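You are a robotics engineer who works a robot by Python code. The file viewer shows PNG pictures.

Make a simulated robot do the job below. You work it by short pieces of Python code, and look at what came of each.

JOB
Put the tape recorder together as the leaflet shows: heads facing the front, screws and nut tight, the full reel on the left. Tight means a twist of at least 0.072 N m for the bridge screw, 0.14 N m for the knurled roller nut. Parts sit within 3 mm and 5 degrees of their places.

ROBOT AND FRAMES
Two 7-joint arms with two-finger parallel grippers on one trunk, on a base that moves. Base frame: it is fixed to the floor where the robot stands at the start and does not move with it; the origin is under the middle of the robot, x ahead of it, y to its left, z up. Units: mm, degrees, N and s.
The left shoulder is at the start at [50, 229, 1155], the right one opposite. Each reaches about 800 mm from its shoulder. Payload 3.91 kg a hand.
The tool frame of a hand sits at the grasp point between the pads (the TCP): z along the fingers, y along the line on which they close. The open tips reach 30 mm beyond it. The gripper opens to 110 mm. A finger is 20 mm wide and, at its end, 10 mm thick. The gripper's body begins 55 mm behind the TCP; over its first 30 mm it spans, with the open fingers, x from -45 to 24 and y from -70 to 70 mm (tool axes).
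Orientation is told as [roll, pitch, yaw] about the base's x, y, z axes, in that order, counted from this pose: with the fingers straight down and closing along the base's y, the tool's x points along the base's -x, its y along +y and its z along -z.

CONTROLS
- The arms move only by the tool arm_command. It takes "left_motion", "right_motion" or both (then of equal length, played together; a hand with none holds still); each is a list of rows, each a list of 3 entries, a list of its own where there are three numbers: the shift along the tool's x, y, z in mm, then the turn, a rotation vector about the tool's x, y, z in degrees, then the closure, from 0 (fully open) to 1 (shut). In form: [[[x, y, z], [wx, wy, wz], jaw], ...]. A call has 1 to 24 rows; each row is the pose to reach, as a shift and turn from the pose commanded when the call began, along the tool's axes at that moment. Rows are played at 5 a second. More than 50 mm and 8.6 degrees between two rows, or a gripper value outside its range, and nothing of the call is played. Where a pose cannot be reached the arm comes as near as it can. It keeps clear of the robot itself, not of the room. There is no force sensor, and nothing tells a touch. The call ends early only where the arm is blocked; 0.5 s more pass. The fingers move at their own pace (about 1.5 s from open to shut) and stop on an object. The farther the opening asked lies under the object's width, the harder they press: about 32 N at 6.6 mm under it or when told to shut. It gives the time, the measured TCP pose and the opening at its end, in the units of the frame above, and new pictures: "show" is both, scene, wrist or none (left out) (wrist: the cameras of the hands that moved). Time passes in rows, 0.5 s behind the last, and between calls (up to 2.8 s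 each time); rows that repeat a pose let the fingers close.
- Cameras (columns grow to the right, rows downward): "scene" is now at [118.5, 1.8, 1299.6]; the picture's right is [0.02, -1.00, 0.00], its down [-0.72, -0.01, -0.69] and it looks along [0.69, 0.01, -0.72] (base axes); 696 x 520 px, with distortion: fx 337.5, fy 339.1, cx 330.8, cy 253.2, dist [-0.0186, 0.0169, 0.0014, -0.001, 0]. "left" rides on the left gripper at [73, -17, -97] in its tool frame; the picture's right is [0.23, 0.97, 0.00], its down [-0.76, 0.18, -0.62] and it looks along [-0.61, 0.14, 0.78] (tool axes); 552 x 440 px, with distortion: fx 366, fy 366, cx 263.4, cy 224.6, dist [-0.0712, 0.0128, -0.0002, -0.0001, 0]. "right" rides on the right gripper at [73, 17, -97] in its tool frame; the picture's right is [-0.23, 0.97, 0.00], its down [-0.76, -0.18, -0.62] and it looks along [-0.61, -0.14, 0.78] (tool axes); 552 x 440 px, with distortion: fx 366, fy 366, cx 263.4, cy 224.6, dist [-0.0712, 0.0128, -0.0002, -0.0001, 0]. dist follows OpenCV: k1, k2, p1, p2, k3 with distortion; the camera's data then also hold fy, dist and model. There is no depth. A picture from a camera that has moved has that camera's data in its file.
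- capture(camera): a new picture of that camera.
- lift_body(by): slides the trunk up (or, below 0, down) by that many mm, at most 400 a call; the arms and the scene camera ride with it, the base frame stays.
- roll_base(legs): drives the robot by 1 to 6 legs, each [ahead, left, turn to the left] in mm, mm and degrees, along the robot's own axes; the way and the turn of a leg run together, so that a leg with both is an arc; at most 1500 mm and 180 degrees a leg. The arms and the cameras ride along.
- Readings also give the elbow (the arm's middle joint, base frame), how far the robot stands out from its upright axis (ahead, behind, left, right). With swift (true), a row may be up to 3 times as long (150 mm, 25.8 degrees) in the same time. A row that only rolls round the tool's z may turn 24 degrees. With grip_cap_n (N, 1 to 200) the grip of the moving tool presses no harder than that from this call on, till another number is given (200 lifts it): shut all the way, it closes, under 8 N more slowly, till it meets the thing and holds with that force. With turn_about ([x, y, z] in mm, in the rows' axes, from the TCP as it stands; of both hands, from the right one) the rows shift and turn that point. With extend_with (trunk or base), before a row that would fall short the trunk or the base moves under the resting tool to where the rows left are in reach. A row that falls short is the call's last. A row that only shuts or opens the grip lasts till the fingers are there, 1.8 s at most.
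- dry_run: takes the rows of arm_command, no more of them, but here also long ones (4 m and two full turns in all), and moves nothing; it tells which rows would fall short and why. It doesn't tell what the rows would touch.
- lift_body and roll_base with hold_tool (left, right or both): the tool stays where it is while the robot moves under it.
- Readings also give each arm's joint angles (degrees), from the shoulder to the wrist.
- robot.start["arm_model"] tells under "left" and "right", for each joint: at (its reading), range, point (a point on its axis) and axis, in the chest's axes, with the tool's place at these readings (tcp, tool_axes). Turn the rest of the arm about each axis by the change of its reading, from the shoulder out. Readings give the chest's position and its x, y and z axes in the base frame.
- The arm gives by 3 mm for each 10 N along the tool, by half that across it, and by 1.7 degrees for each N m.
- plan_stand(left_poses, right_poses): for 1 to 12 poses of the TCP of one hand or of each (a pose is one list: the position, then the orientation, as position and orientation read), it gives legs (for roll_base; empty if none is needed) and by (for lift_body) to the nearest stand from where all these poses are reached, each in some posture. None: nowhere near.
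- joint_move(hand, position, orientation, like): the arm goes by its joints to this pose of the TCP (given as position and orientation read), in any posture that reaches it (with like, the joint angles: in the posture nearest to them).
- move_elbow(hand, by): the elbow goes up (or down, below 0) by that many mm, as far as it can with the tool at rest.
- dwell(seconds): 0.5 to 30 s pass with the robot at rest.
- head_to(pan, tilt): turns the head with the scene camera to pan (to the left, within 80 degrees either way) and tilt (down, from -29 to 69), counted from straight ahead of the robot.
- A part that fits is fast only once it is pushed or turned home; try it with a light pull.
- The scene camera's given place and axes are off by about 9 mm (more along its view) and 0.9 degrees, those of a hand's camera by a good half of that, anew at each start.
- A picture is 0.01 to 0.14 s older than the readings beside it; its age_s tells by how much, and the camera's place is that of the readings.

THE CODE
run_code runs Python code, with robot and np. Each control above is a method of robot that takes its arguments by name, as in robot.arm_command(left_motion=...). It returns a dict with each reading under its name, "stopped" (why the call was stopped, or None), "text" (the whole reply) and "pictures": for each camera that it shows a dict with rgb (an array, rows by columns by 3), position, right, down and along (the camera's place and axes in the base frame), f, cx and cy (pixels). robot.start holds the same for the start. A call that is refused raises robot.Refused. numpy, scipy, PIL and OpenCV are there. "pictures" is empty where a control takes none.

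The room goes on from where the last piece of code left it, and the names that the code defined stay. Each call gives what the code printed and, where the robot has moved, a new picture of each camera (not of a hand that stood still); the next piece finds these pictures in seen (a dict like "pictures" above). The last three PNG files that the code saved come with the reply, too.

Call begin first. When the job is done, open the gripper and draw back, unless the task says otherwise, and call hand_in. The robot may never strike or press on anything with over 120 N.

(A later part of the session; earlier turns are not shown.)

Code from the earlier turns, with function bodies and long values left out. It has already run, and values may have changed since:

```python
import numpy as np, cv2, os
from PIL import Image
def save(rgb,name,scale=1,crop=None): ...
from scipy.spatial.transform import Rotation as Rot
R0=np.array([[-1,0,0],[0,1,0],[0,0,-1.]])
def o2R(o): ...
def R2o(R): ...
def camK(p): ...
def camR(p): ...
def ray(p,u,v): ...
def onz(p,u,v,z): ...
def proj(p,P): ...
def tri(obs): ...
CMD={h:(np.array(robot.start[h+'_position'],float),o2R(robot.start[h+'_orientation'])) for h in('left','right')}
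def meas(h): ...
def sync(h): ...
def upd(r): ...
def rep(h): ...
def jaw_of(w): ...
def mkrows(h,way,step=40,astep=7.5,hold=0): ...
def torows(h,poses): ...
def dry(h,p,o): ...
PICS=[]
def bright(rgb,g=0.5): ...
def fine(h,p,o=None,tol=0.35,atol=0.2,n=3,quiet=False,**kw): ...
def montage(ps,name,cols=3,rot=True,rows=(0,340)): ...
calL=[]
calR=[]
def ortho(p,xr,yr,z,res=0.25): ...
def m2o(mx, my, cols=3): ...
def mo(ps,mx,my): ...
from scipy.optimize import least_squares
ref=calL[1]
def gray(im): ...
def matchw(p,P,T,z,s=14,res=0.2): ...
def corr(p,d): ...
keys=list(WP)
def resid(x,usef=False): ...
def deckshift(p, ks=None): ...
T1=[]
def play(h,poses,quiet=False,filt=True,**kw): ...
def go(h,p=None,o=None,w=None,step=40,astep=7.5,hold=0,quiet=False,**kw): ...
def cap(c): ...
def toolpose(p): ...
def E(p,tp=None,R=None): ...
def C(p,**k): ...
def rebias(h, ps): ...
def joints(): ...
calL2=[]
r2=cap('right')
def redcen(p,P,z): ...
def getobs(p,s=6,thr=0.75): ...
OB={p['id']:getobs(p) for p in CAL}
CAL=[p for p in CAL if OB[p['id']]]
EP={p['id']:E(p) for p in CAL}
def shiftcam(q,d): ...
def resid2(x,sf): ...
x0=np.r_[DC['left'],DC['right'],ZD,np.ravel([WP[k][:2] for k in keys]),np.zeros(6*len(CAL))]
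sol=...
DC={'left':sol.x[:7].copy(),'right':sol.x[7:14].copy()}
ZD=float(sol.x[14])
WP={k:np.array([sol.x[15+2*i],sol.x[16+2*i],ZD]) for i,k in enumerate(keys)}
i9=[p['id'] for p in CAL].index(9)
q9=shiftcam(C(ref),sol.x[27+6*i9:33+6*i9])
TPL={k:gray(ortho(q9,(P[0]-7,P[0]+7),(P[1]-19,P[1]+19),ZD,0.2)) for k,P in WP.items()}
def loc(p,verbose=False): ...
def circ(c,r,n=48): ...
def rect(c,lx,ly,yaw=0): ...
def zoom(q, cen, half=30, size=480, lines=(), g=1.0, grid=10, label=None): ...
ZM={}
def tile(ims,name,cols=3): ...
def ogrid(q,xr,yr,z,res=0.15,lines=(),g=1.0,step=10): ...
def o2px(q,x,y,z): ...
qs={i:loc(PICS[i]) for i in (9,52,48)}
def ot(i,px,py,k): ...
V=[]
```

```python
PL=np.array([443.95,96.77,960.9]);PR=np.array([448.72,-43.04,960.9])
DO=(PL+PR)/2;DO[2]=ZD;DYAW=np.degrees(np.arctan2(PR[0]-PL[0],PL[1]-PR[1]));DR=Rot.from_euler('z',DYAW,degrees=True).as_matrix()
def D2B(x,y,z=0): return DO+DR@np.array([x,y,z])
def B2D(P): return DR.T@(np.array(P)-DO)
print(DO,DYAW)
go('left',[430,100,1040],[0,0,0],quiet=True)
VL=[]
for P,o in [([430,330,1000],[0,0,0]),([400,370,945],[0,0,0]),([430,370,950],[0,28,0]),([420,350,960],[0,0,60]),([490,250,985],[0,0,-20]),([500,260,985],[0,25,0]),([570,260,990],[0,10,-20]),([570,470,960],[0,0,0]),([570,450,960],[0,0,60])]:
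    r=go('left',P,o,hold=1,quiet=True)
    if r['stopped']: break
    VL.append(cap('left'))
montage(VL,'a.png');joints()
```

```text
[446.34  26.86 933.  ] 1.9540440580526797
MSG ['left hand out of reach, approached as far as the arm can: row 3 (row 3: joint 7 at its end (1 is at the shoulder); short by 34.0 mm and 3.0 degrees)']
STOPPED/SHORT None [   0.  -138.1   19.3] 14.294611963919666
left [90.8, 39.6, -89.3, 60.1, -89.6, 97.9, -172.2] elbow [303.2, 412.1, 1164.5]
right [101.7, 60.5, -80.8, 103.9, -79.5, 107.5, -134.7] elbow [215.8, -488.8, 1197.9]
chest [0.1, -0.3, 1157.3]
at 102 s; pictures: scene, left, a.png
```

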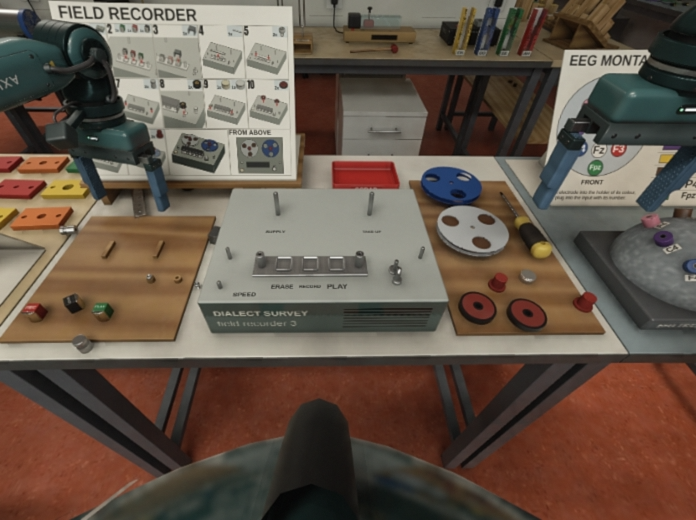

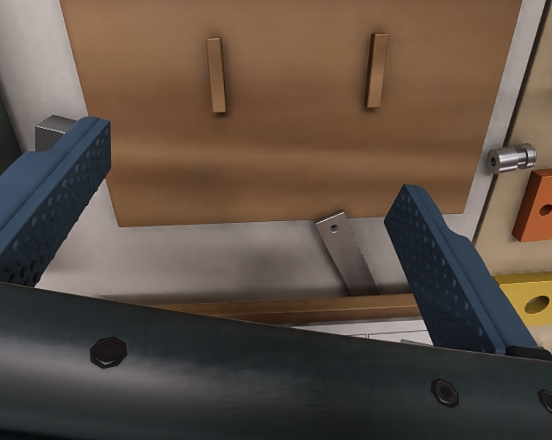

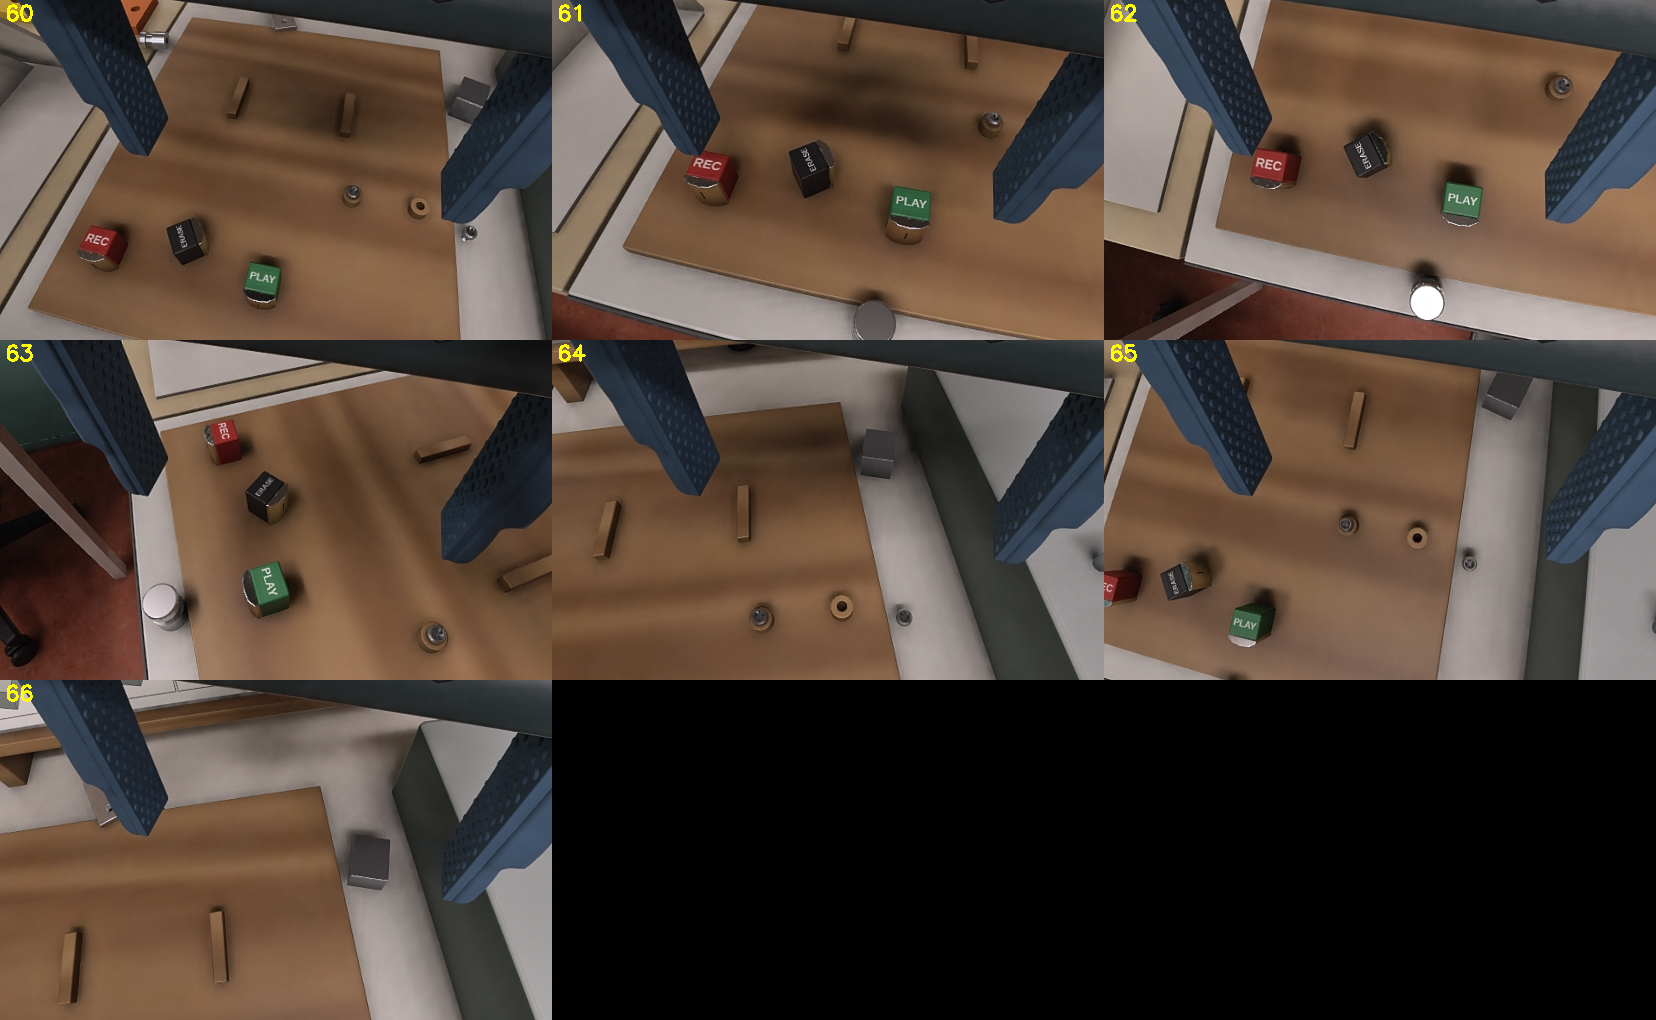

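```python
VL.append(cap('left'))
Q={p['id']:C(p) for p in VL}
def T(*a):
    obs=[(Q[a[i]] if a[i] in Q else C(PICS[a[i]]),a[i+1],a[i+2]) for i in range(0,len(a),3)]
    X,r=tri(obs);print(X,r);return X
def mt(ps,*xy):
    obs=[]
    for i in range(0,len(xy),2):
        p,u,v=mo(ps,xy[i],xy[i+1]);obs.append((C(p),u,v))
    X,r=tri(obs);print(X,r);return X
s1=mt(VL,353,191,994,120,1563,85,436,635,759,617,1346,524)
s2=mt(VL,470,232,904,616,1469,563)
hold2=mt(VL,420,206,842,606,1417,538)
hp=mt(VL,263,278,911,202,1463,200,270,582,1244,624)
he=mt(VL,183,237,807,157,1364,156,264,487,1174,583)
hr=mt(VL,97,240,707,164,1269,165,224,431)
g1=mt(VL,874,322,1427,301,160,603)
sh=mt(VL,473,90,879,443,1508,387,371,853)
tile([zoom(Q[60],s2,18,400),zoom(Q[64],s2,18,400),zoom(Q[65],s2,18,400),zoom(Q[61],s1,18,400),zoom(Q[60],sh,35,400),zoom(Q[64],sh,35,400),zoom(Q[66],sh,35,400),zoom(C(PICS[11]),sh,35,400),zoom(Q[61],hp,40,400),zoom(Q[63],hp,40,400),zoom(Q[63],g1,35,400),zoom(Q[67],(512,158),35,400)],'a.png',4)
```

```text
[474.59 297.86 868.79] [0.63, 0.39, 0.41, 0.82, 0.87, 0.44]
[467.84 218.65 859.92] [0.36, 0.33, 0.04]
[476.09 253.07 865.56] [0.1, 0.22, 0.13]
[405.65 340.36 880.4 ] [0.34, 0.47, 0.54, 1.07, 0.57]
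[416.61 392.46 880.52] [0.68, 1.89, 0.42, 0.83, 0.1]
[402.24 441.14 879.06] [0.44, 0.86, 0.68, 0.95]
[353.74 347.56 871.64] [0.8, 0.56, 0.69]
[585.3  212.99 871.97] [0.64, 0.12, 2.82, 2.16]
at 102 s; pictures: a.png
```

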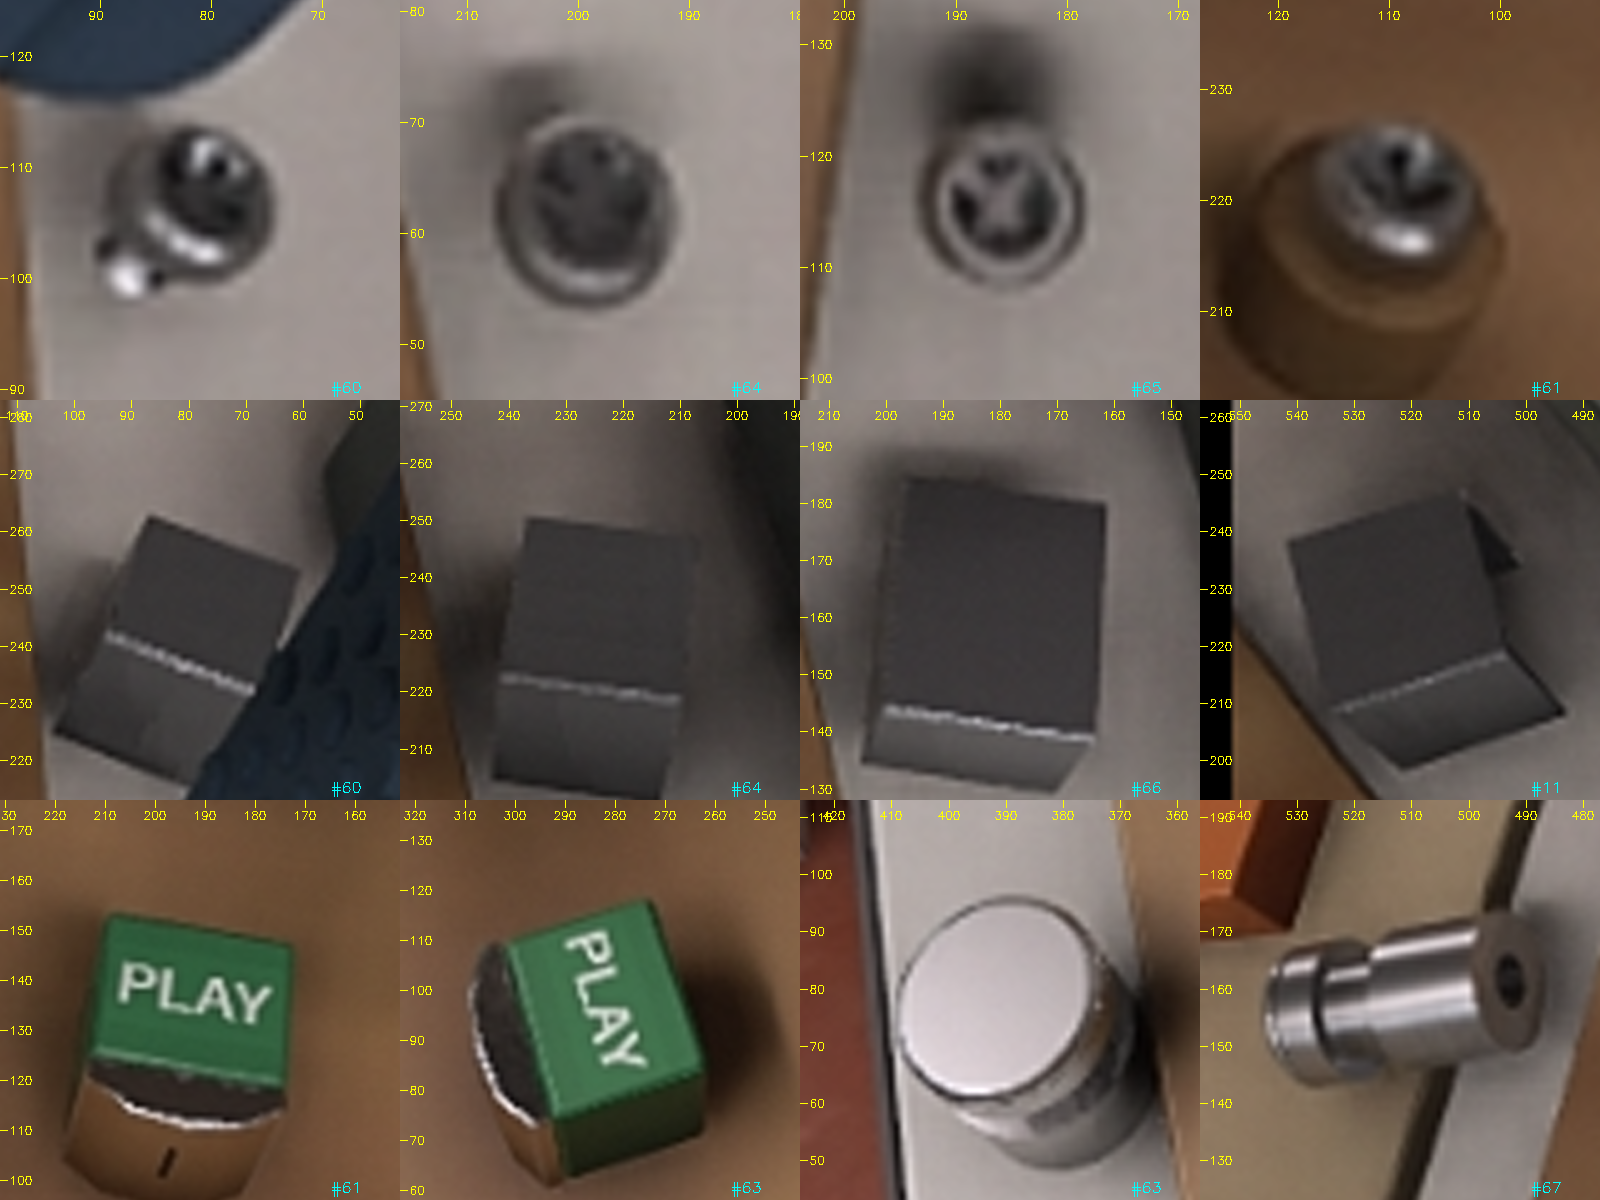

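```python
def zt(q_ids_pts,half,size,cols=4):
    pass
def ZP(i,half,size,cen,px,py):
    q=Q[i] if i in Q else C(PICS[i]);u,v=proj(q,cen) if len(cen)==3 else cen;u=round(u);v=round(v);s=size/(2*half)
    return (q,u-((px%size)-size/2)/s,v-((py%size)-size/2)/s)
def TT(*o):
    X,r=tri(o);print(X,r);return X
print('mat corner');mt(VL,440,50,840,403,320,786)
print('shield top corners')
f=lambda i,x,y:ZP(i,35,400,sh,x,y)
c1=TT(f(60,149,516),f(64,527,518),f(66,904,478),f(11,1288,543))
c2=TT(f(60,302,569),f(64,699,538),f(66,1107,505),f(11,1464,491))
c3=TT(f(60,254,692),f(64,681,699),f(66,1094,740),f(11,1507,651))
c4=TT(f(60,106,633),f(64,501,676),f(66,885,709),f(11,1335,712))
print('shield bottom');TT(f(60,53,731),f(64,492,777),f(66,861,762),f(11,1402,771));TT(f(64,662,797),f(66,1057,793),f(11,1566,713))
print(np.linalg.norm(c1-c2),np.linalg.norm(c2-c3),np.linalg.norm(c3-c4),np.linalg.norm(c4-c1))
f=lambda i,x,y:ZP(i,40,400,hp,x,y)
print('play');a=TT(f(61,108,912),f(63,650,900));b=TT(f(61,294,945),f(63,703,1068));c=TT(f(61,286,1088),f(63,553,1117));d=TT(f(61,92,1055),f(63,503,944))
print(np.linalg.norm(a-b),np.linalg.norm(b-c))
tile([ogrid(Q[i],(380,440),(320,460),880,0.1) for i in (61,62)],'a.png',1)
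```

```text
mat corner
[647.76 234.05 856.46] [0.91, 1.11, 0.6]
shield top corners
[600.8  219.88 872.07] [0.63, 0.35, 0.38, 0.46]
[594.27 198.33 872.61] [0.45, 0.32, 0.45, 0.19]
[569.44 206.13 871.53] [0.48, 0.53, 0.31, 0.61]
[575.19 227.22 871.91] [0.3, 0.35, 0.15, 0.29]
shield bottom
[575.16 227.37 849.97] [0.56, 0.19, 0.33, 0.29]
[568.75 206.03 850.82] [0.15, 0.16, 0.18]
22.530192622540273 26.055048351864926 21.86335033681564 26.63826121967499
play
[413.11 349.45 878.47] [0.46, 0.46]
[413.26 331.93 879.53] [0.3, 0.3]
[398.94 331.43 879.52] [0.25, 0.25]
[398.28 348.84 878.91] [0.37, 0.37]
17.553255324031397 14.322789359753125
at 102 s; pictures: a.png
```

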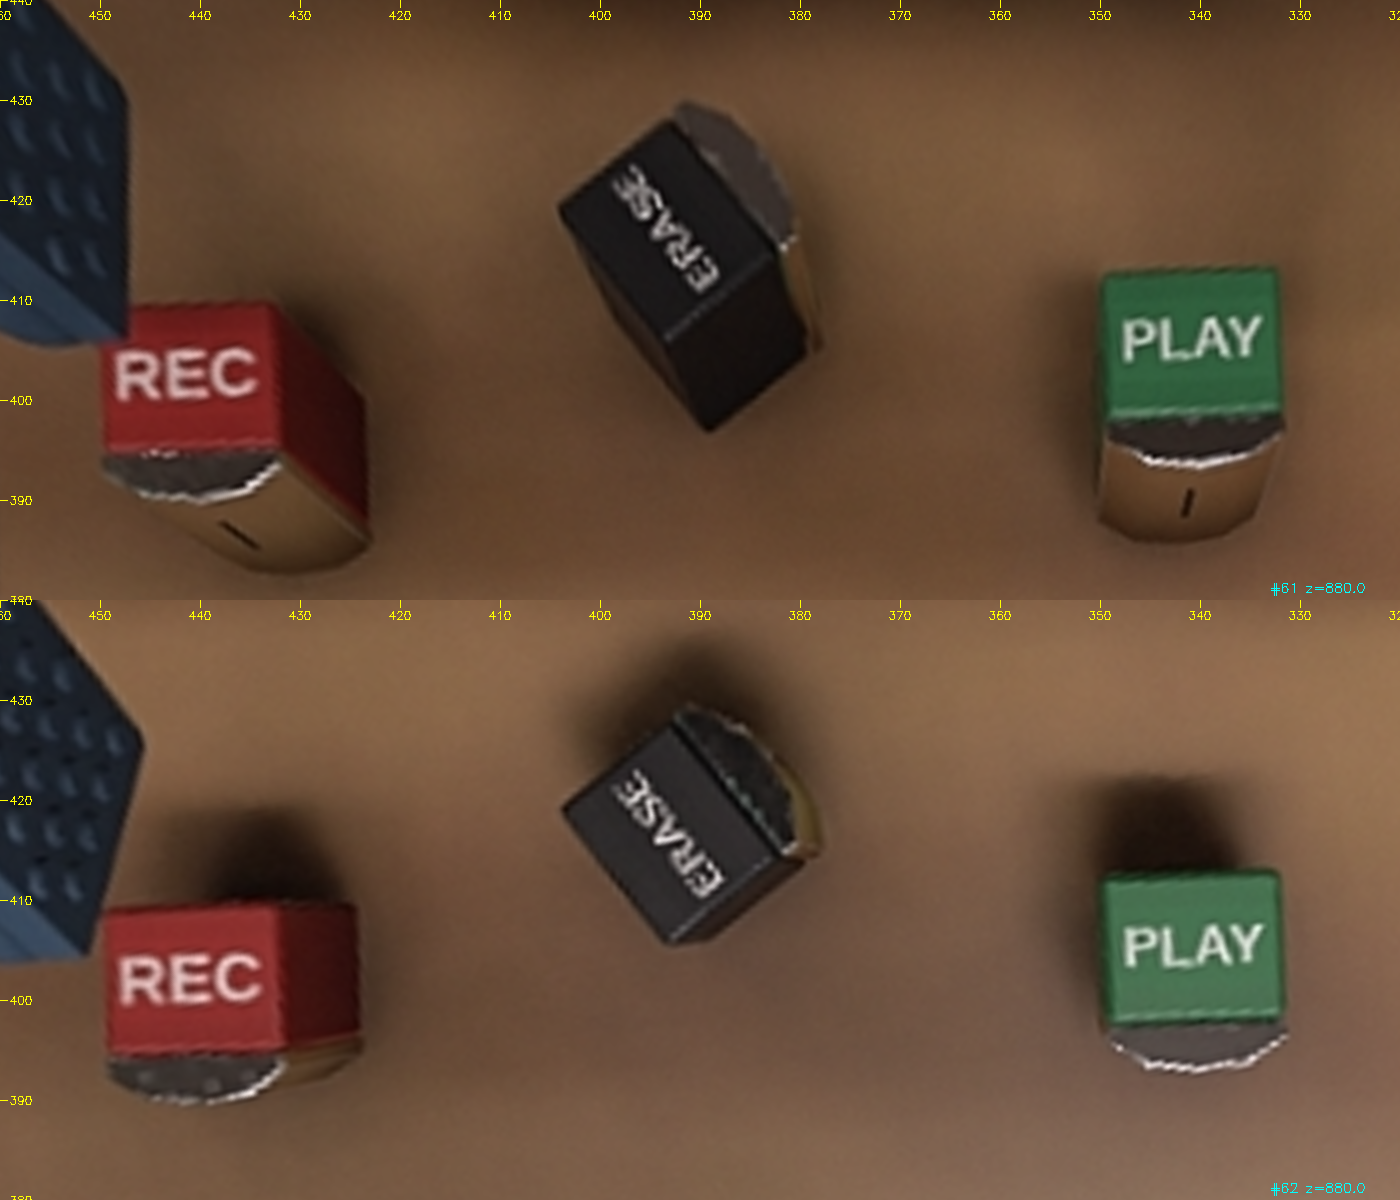

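```python
class Halt(Exception): pass
def check(h,poses):
    # dry-run a thinned version of the path
    idx=sorted(set(np.linspace(0,len(poses)-1,min(len(poses),20)).round().astype(int)))
    t=robot.dry_run(**{h+'_motion':torows(h,[poses[i] for i in idx])})['text']
    return ('every row is in reach' in t),t
def path(h,way,step=40,astep=7.5,hold=0,quiet=False,chk=True,**kw):
    way=[(p,None if o is None else (o2R(o) if np.ndim(o)==1 else o),None if w is None else jaw_of(w)) for p,o,w in way]
    poses=mkrows(h,way,step,astep,hold)
    if chk:
        ok,t=check(h,poses)
        if not ok: raise Halt('dry run: '+t)
    r=play(h,poses,quiet=quiet,**kw)
    if r['stopped']: raise Halt('stopped')
    return r
def go(h,p=None,o=None,w=None,**kw): return path(h,[(p,o,w)],**kw)
def rel(h,d,**kw): return go(h,CMD[h][0]+np.array(d,float),**kw)
def grip(h,w,cap_n=None,hold=2,quiet=False):
    kw={} if cap_n is None else {'grip_cap_n':cap_n}
    return go(h,w=w,hold=hold,chk=False,quiet=quiet,**kw)
path('left',[([450,340,1000],[0,0,1.5],None),([403.3,340.6,935],None,36)],hold=4)
p=cap('left');q=C(p)
tile([ogrid(q,(380,430),(310,370),879.7,0.1),zoom(q,(250,140),130,500,grid=50)],'a.png')
print(toolpose(p)[0])
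```

```text
left pos [399.1 339.5 935. ] ori [-0.3  0.2  1.5] open 36.3 err [-4.2 -1.1  0. ] t 104.2 stopped None
[399.74 339.07 934.61]
at 104 s; pictures: scene, left, a.png
```

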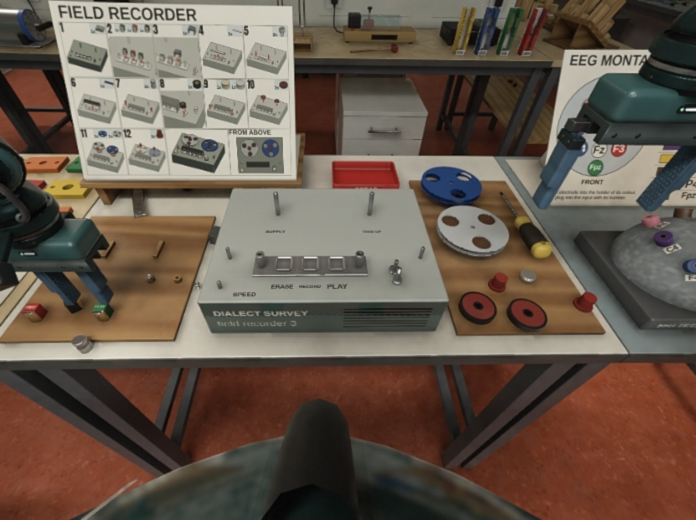

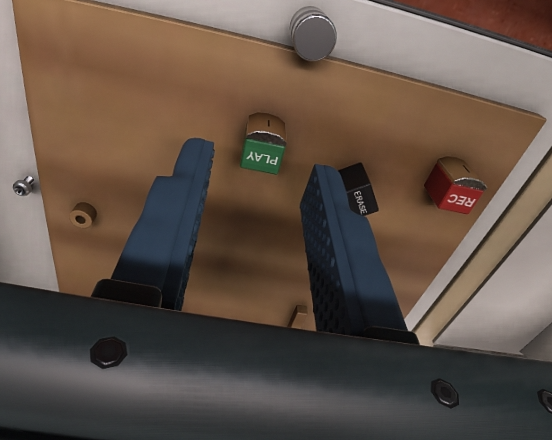

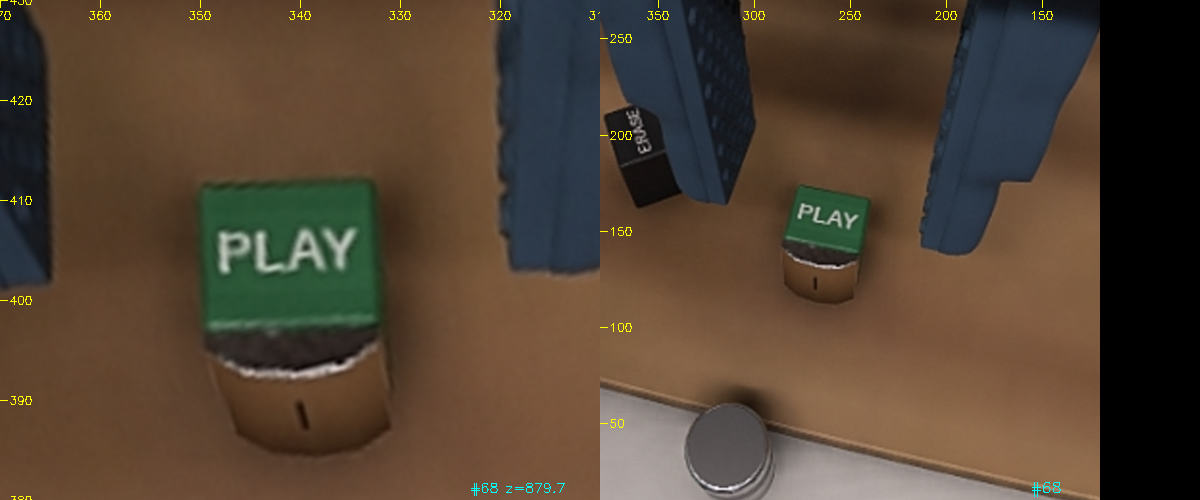

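```python
rebias('left',[p])
def TC(p):
    # camera in the tool frame
    return C(p,tp=np.zeros(3),R=np.eye(3))
def fing(p,w=None):
    w=p['open'] if w is None else w
    return [np.array([[10,s*w/2,0],[10,s*w/2,30],[-10,s*w/2,30],[-10,s*w/2,0]]) for s in(1,-1)]+[np.array([[10,s*w/2,30],[10,s*(w/2+10),30],[10,s*(w/2+10),0]]) for s in(1,-1)]
p0=PICS[60]
tile([zoom(TC(p),[10,18,25],40,lines=fing(p),g=0.7),zoom(TC(p),[10,-18,25],40,lines=fing(p),g=0.7),zoom(TC(p0),[10,55,25],40,lines=fing(p0),g=0.7),zoom(TC(p0),[10,-55,25],40,lines=fing(p0),g=0.7),zoom(TC(r2),[10,55,25],40,lines=fing(r2),g=0.7),zoom(TC(r2),[10,-55,25],40,lines=fing(r2),g=0.7)],'a.png')
```

```text
rebias [-3.56 -1.53 -0.39] [-0.39  0.2   0.01]
at 104 s; pictures: a.png
```

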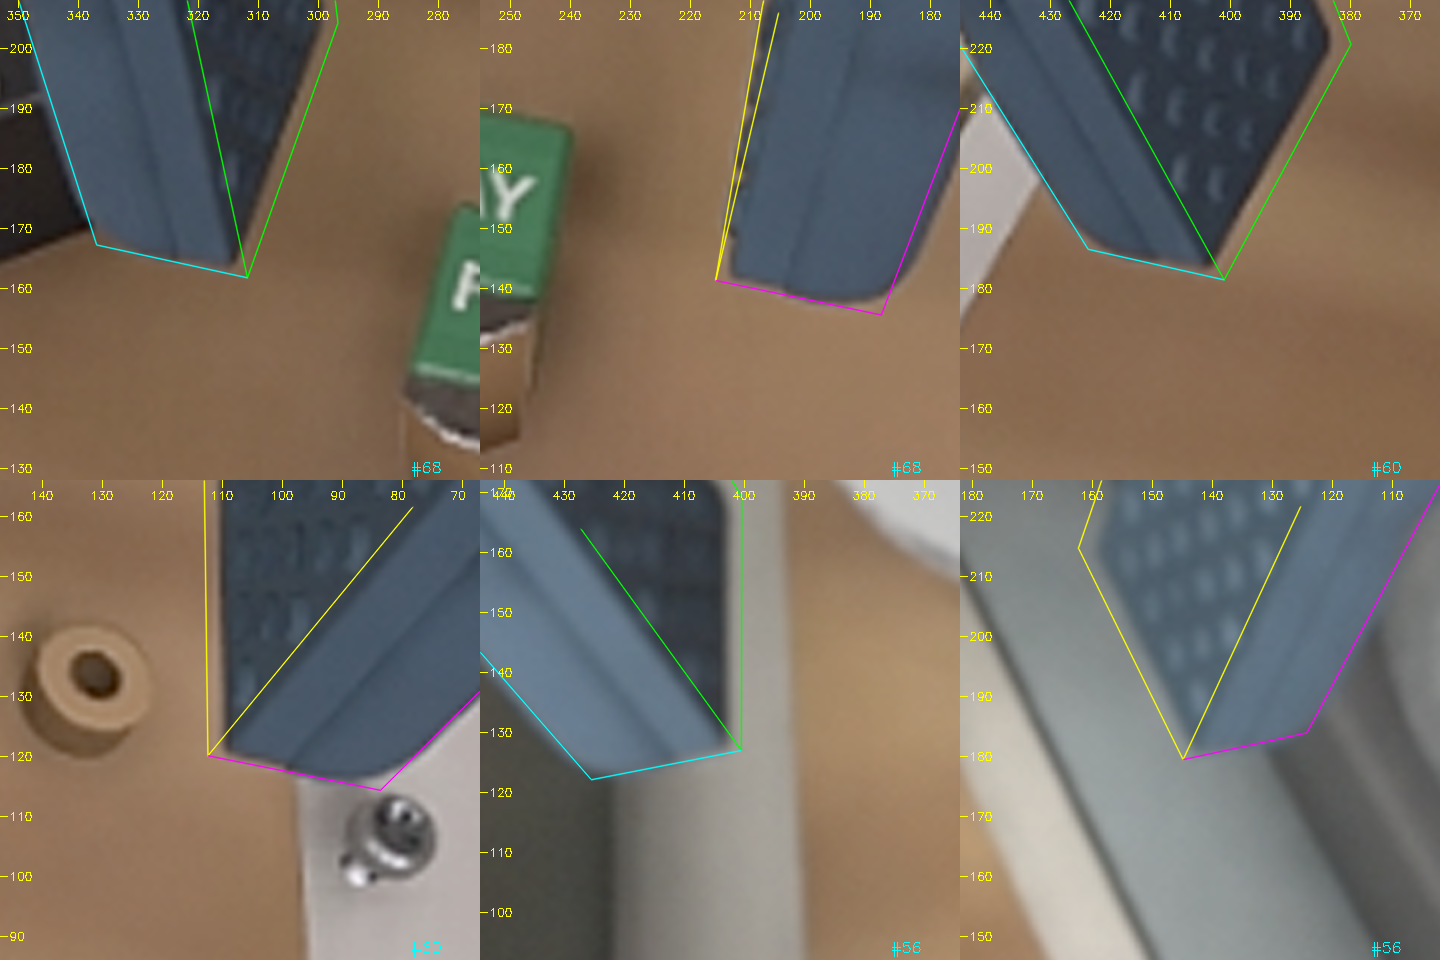

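```python
def headlines(c,yaw,zt,H=22.):
    R=Rot.from_euler('z',yaw,degrees=True).as_matrix();c=np.array([c[0],c[1],zt])
    top=np.array([[10,9,0],[10,-9,0],[-5,-9,0],[-5,9,0],[10,9,0]],float)
    t=np.linspace(-9,9,9);arc=np.c_[-10+3.3*(t/9)**2,t,0*t]
    return [c+top@R.T,c+arc@R.T,c+(arc-[0,0,H])@R.T]
def inhand(p,ztool):
    # ortho picture in a hand-fixed frame (like the base frame at yaw 0, origin at the TCP)
    return C(p,tp=np.zeros(3),R=R0)
def HC(p): return C(p,tp=np.zeros(3),R=R0)
go('left',[403.0,340.7,915],[0,0,1.5],hold=1,quiet=True);pa=cap('left')
go('left',[403.0,340.7,896],hold=1,step=15);pb=cap('left')
print(toolpose(pa)[0],toolpose(pb)[0])
tile([ogrid(HC(pa),(-25,25),(-25,25),879.7-915,0.1),ogrid(HC(pb),(-25,25),(-25,25),879.7-896,0.1)],'a.png')
```

```text
left pos [402.3 341.9 893.5] ori [0.1 0.2 1.5] open 36.3 err [-0.7  1.2 -2.5] t 105.7 stopped None
[404.51 341.94 914.58] [403.   342.   894.45]
at 106 s; pictures: scene, left, a.png
```

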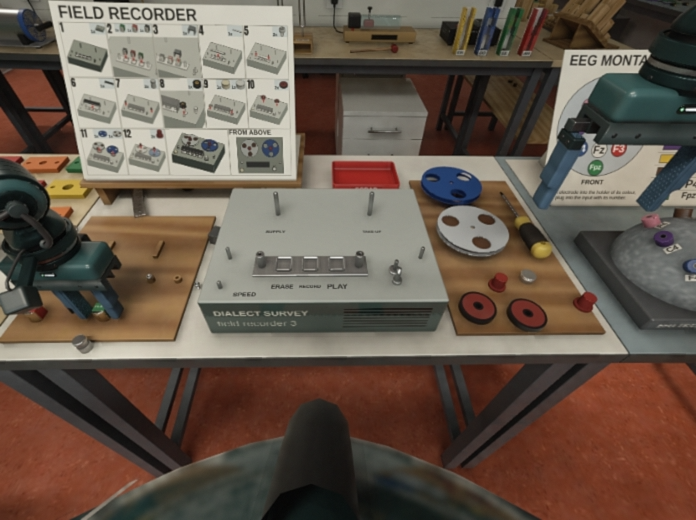

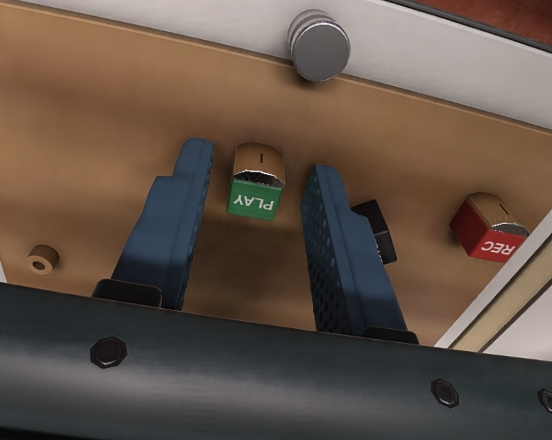

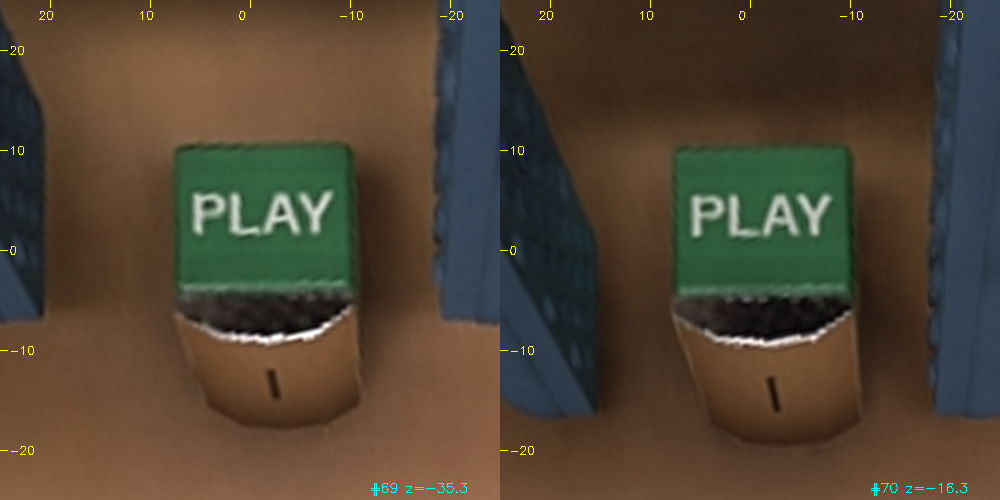

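```python
rebias('left',[pa,pb])
rel('left',[0,-1.3,0],hold=1,quiet=True)
grip('left',0,20)
pc=cap('left')
rel('left',[0,0,50],hold=1)
pd=cap('left')
hc=lambda c,zt,H=22,yaw=0:headlines(c,yaw,zt,H)
tile([ogrid(HC(pc),(-25,25),(-25,25),-15.5,0.08,step=5),ogrid(HC(pd),(-25,25),(-25,25),-15.5,0.08,step=5)],'a.png')
```

```text
rebias [ 0.76  1.27 -0.99] [0.1  0.24 0.01]
left pos [403.8 340.8 895.4] ori [0.1 0.1 1.5] open 17.4 err [0.04 0.13 0.39] t 107.8 stopped None
left pos [403.5 340.3 946.8] ori [0.1 0.1 1.5] open 17.4 err [-0.26 -0.37  1.79] t 108.7 stopped None
at 109 s; pictures: scene, left, a.png
```

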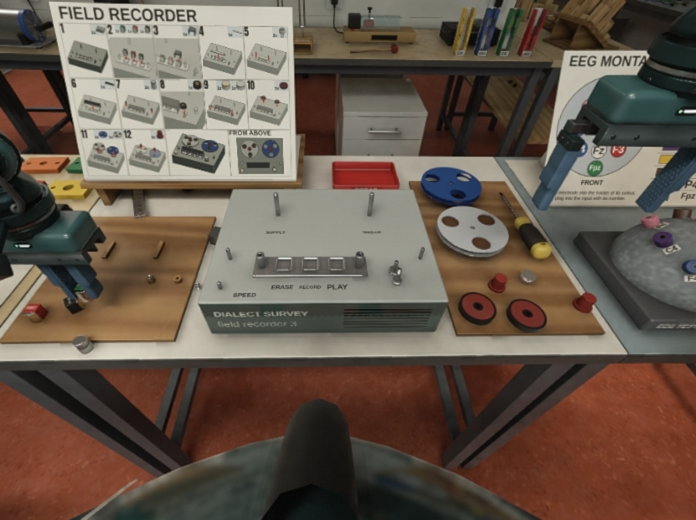

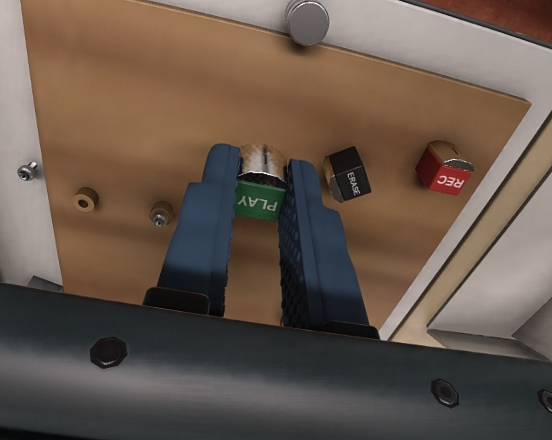

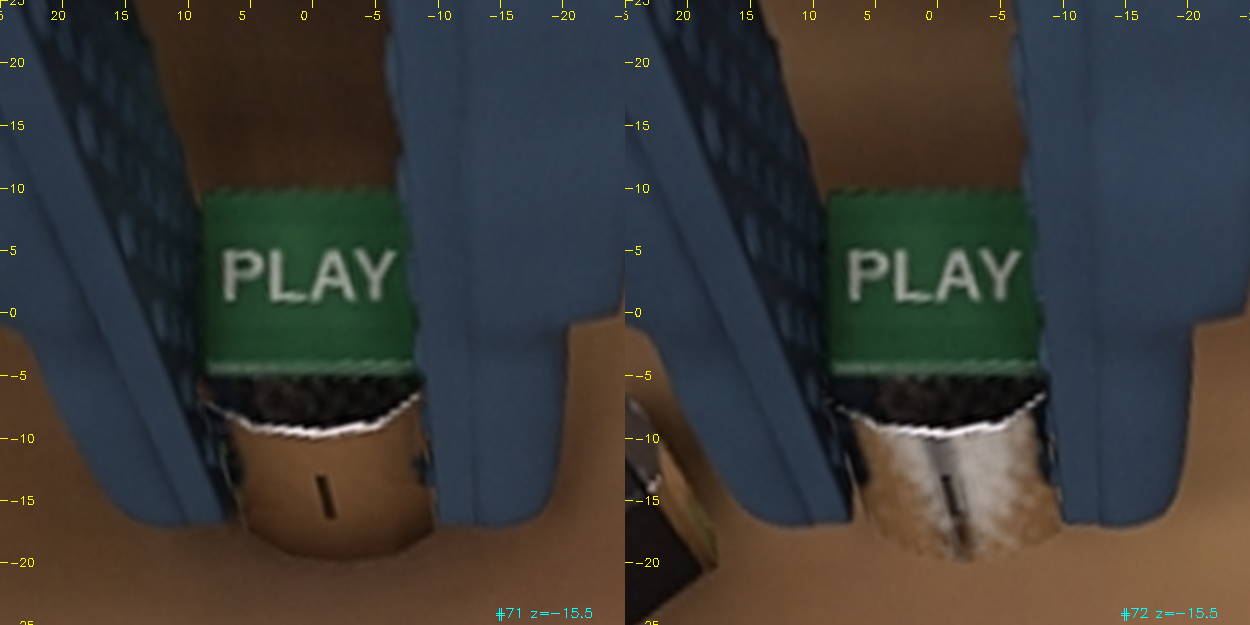

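```python
def tp_loc(p):
    # tool pose from the deck-localised camera
    loc(p);a,R=toolpose(p);d=p['locd'];q=loc(p);t=TC(p)
    Rt=camR(q)@camR(t).T; return np.array(q['position'])-Rt@np.array(t['position']),Rt
def lsync(h,p,verbose=True):
    a,R=tp_loc(p);e=a-CMD[h][0];er=Rot.from_matrix(R@CMD[h][1].T).as_rotvec(degrees=True)
    if verbose: print('loc tool',a,R2o(R),'words',p['nw'],'err',e,er)
    CMD[h]=(a,R)
SOCK={'erase':D2B(0,38,4),'rec':D2B(0,0,4),'play':D2B(0,-38,4)}
t=SOCK['play']
path('left',[([420,300,1030],None,None),([t[0],t[1],1030],[0,0,DYAW],None),([t[0],t[1],995],None,None)],hold=1)
p=cap('left');lsync('left',p)
def socklines(z=940.5): return [rect([*SOCK[k][:2],z],21.2,19.2,DYAW) for k in SOCK]
tile([ogrid(loc(p),(420,475),(-45,85),940,0.1,lines=socklines(),g=0.7),ogrid(loc(PICS[57]),(420,475),(-45,85),940,0.1,lines=socklines(),g=0.9)],'a.png',1)
```

```text
left pos [448.2 -11.7 991.8] ori [ 0.5 -0.3  2. ] open 17.4 err [ 0.57 -0.59 -3.2 ] t 111.7 stopped None
loc tool [448.73 -12.12 992.75] [ 0.4  -0.29  1.98] words 5 err [ 1.1  -1.01 -2.25] [ 0.4  -0.28  0.03]
at 112 s; pictures: scene, left, a.png
```

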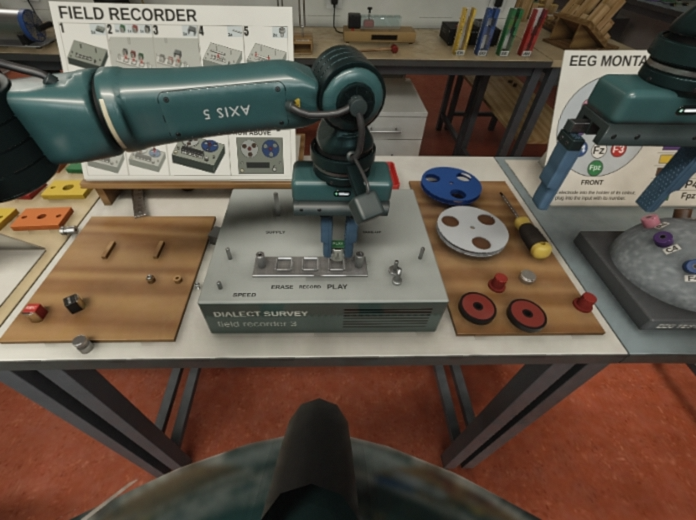

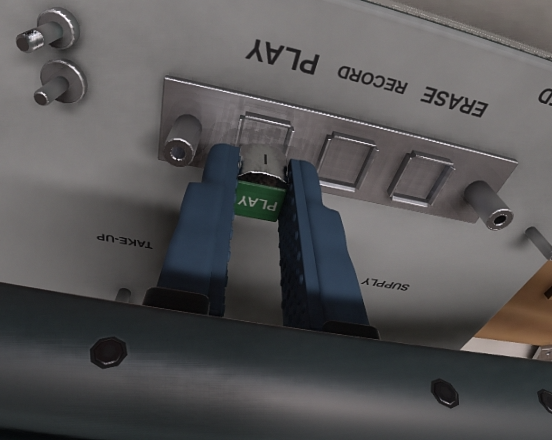

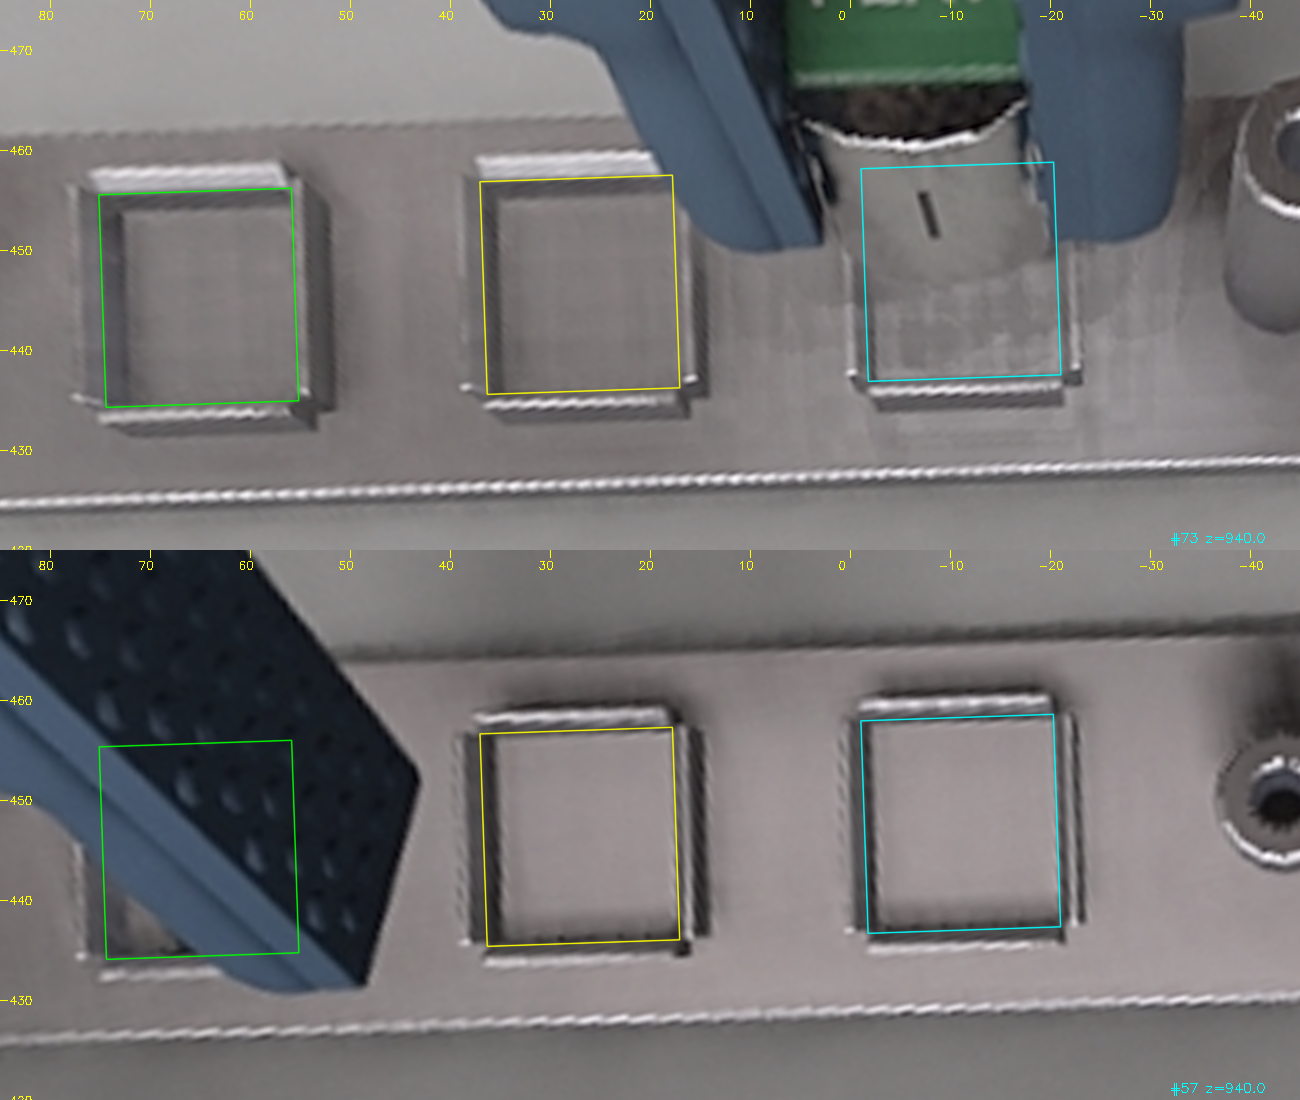

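```python
def servo(h,P,o=None,tol=0.25,n=4,step=15,verbose=False):
    R=CMD[h][1] if o is None else (o2R(o) if np.ndim(o)==1 else o);P=np.array(P,float)
    for i in range(n):
        go(h,P,R,hold=1,quiet=True,step=step,chk=(i==0));p=cap(h);lsync(h,p,verbose)
        e=CMD[h][0]-P;ea=np.degrees(np.linalg.norm(Rot.from_matrix(R.T@CMD[h][1]).as_rotvec()))
        if np.linalg.norm(e[:2])<tol and abs(e[2])<2*tol and ea<0.3: break
    print('servo n',i+1,'at',CMD[h][0],'err',e,'ang %.2f'%ea,'words',p['nw']);return p
def descend(h,zs,lim=1.2,xy=None,show=True):
    # step down; report the localised tool pose against the command; stop when held up by more than lim
    out=[];P0=CMD[h][0].copy()
    if xy is not None: P0[:2]=xy
    for z in zs:
        go(h,[P0[0],P0[1],z],hold=1,quiet=True,chk=False,step=6);p=cap(h);a,R=tp_loc(p);e=a-CMD[h][0];out.append(p)
        if show: print(' z cmd %.1f'%z,'at',a,'err',e,'ori',R2o(R),'w',p['nw'],'open',p['open'])
        if e[2]>lim: print(' held up');break
    return out
t=SOCK['play']+[0,-0.2,0]
p=servo('left',[t[0],t[1],982],[0,0,DYAW])
D=descend('left',[979,977,975.5,974.5,973.5])
tile([ogrid(loc(x),(425,475),(-40,15),940,0.1,g=0.7) for x in (p,D[-1])]+[ogrid(HC(D[-1]),(-25,25),(-25,25),-15.5,0.1,step=5)],'a.png',3)
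```

```text
servo n 4 at [446.87 -11.74 982.67] err [-0.76 -0.43  0.67] ang 0.45 words 4
 z cmd 979.0 at [447.9  -11.66 978.22] err [ 1.02  0.08 -0.78] ori [ 0.35 -0.24  1.97] w 4 open 17.4
 z cmd 977.0 at [447.94 -11.73 977.01] err [1.07 0.01 0.01] ori [ 0.34 -0.26  1.98] w 4 open 17.4
 z cmd 975.5 at [447.94 -11.73 975.77] err [1.07 0.01 0.27] ori [ 0.34 -0.28  1.98] w 4 open 17.4
 z cmd 974.5 at [447.08 -11.89 974.47] err [ 0.2  -0.15 -0.03] ori [ 0.35 -0.29  1.97] w 4 open 17.4
 z cmd 973.5 at [447.95 -11.76 973.94] err [ 1.07 -0.02  0.44] ori [ 0.35 -0.28  1.99] w 4 open 17.4
at 117 s; pictures: scene, left, a.png
```

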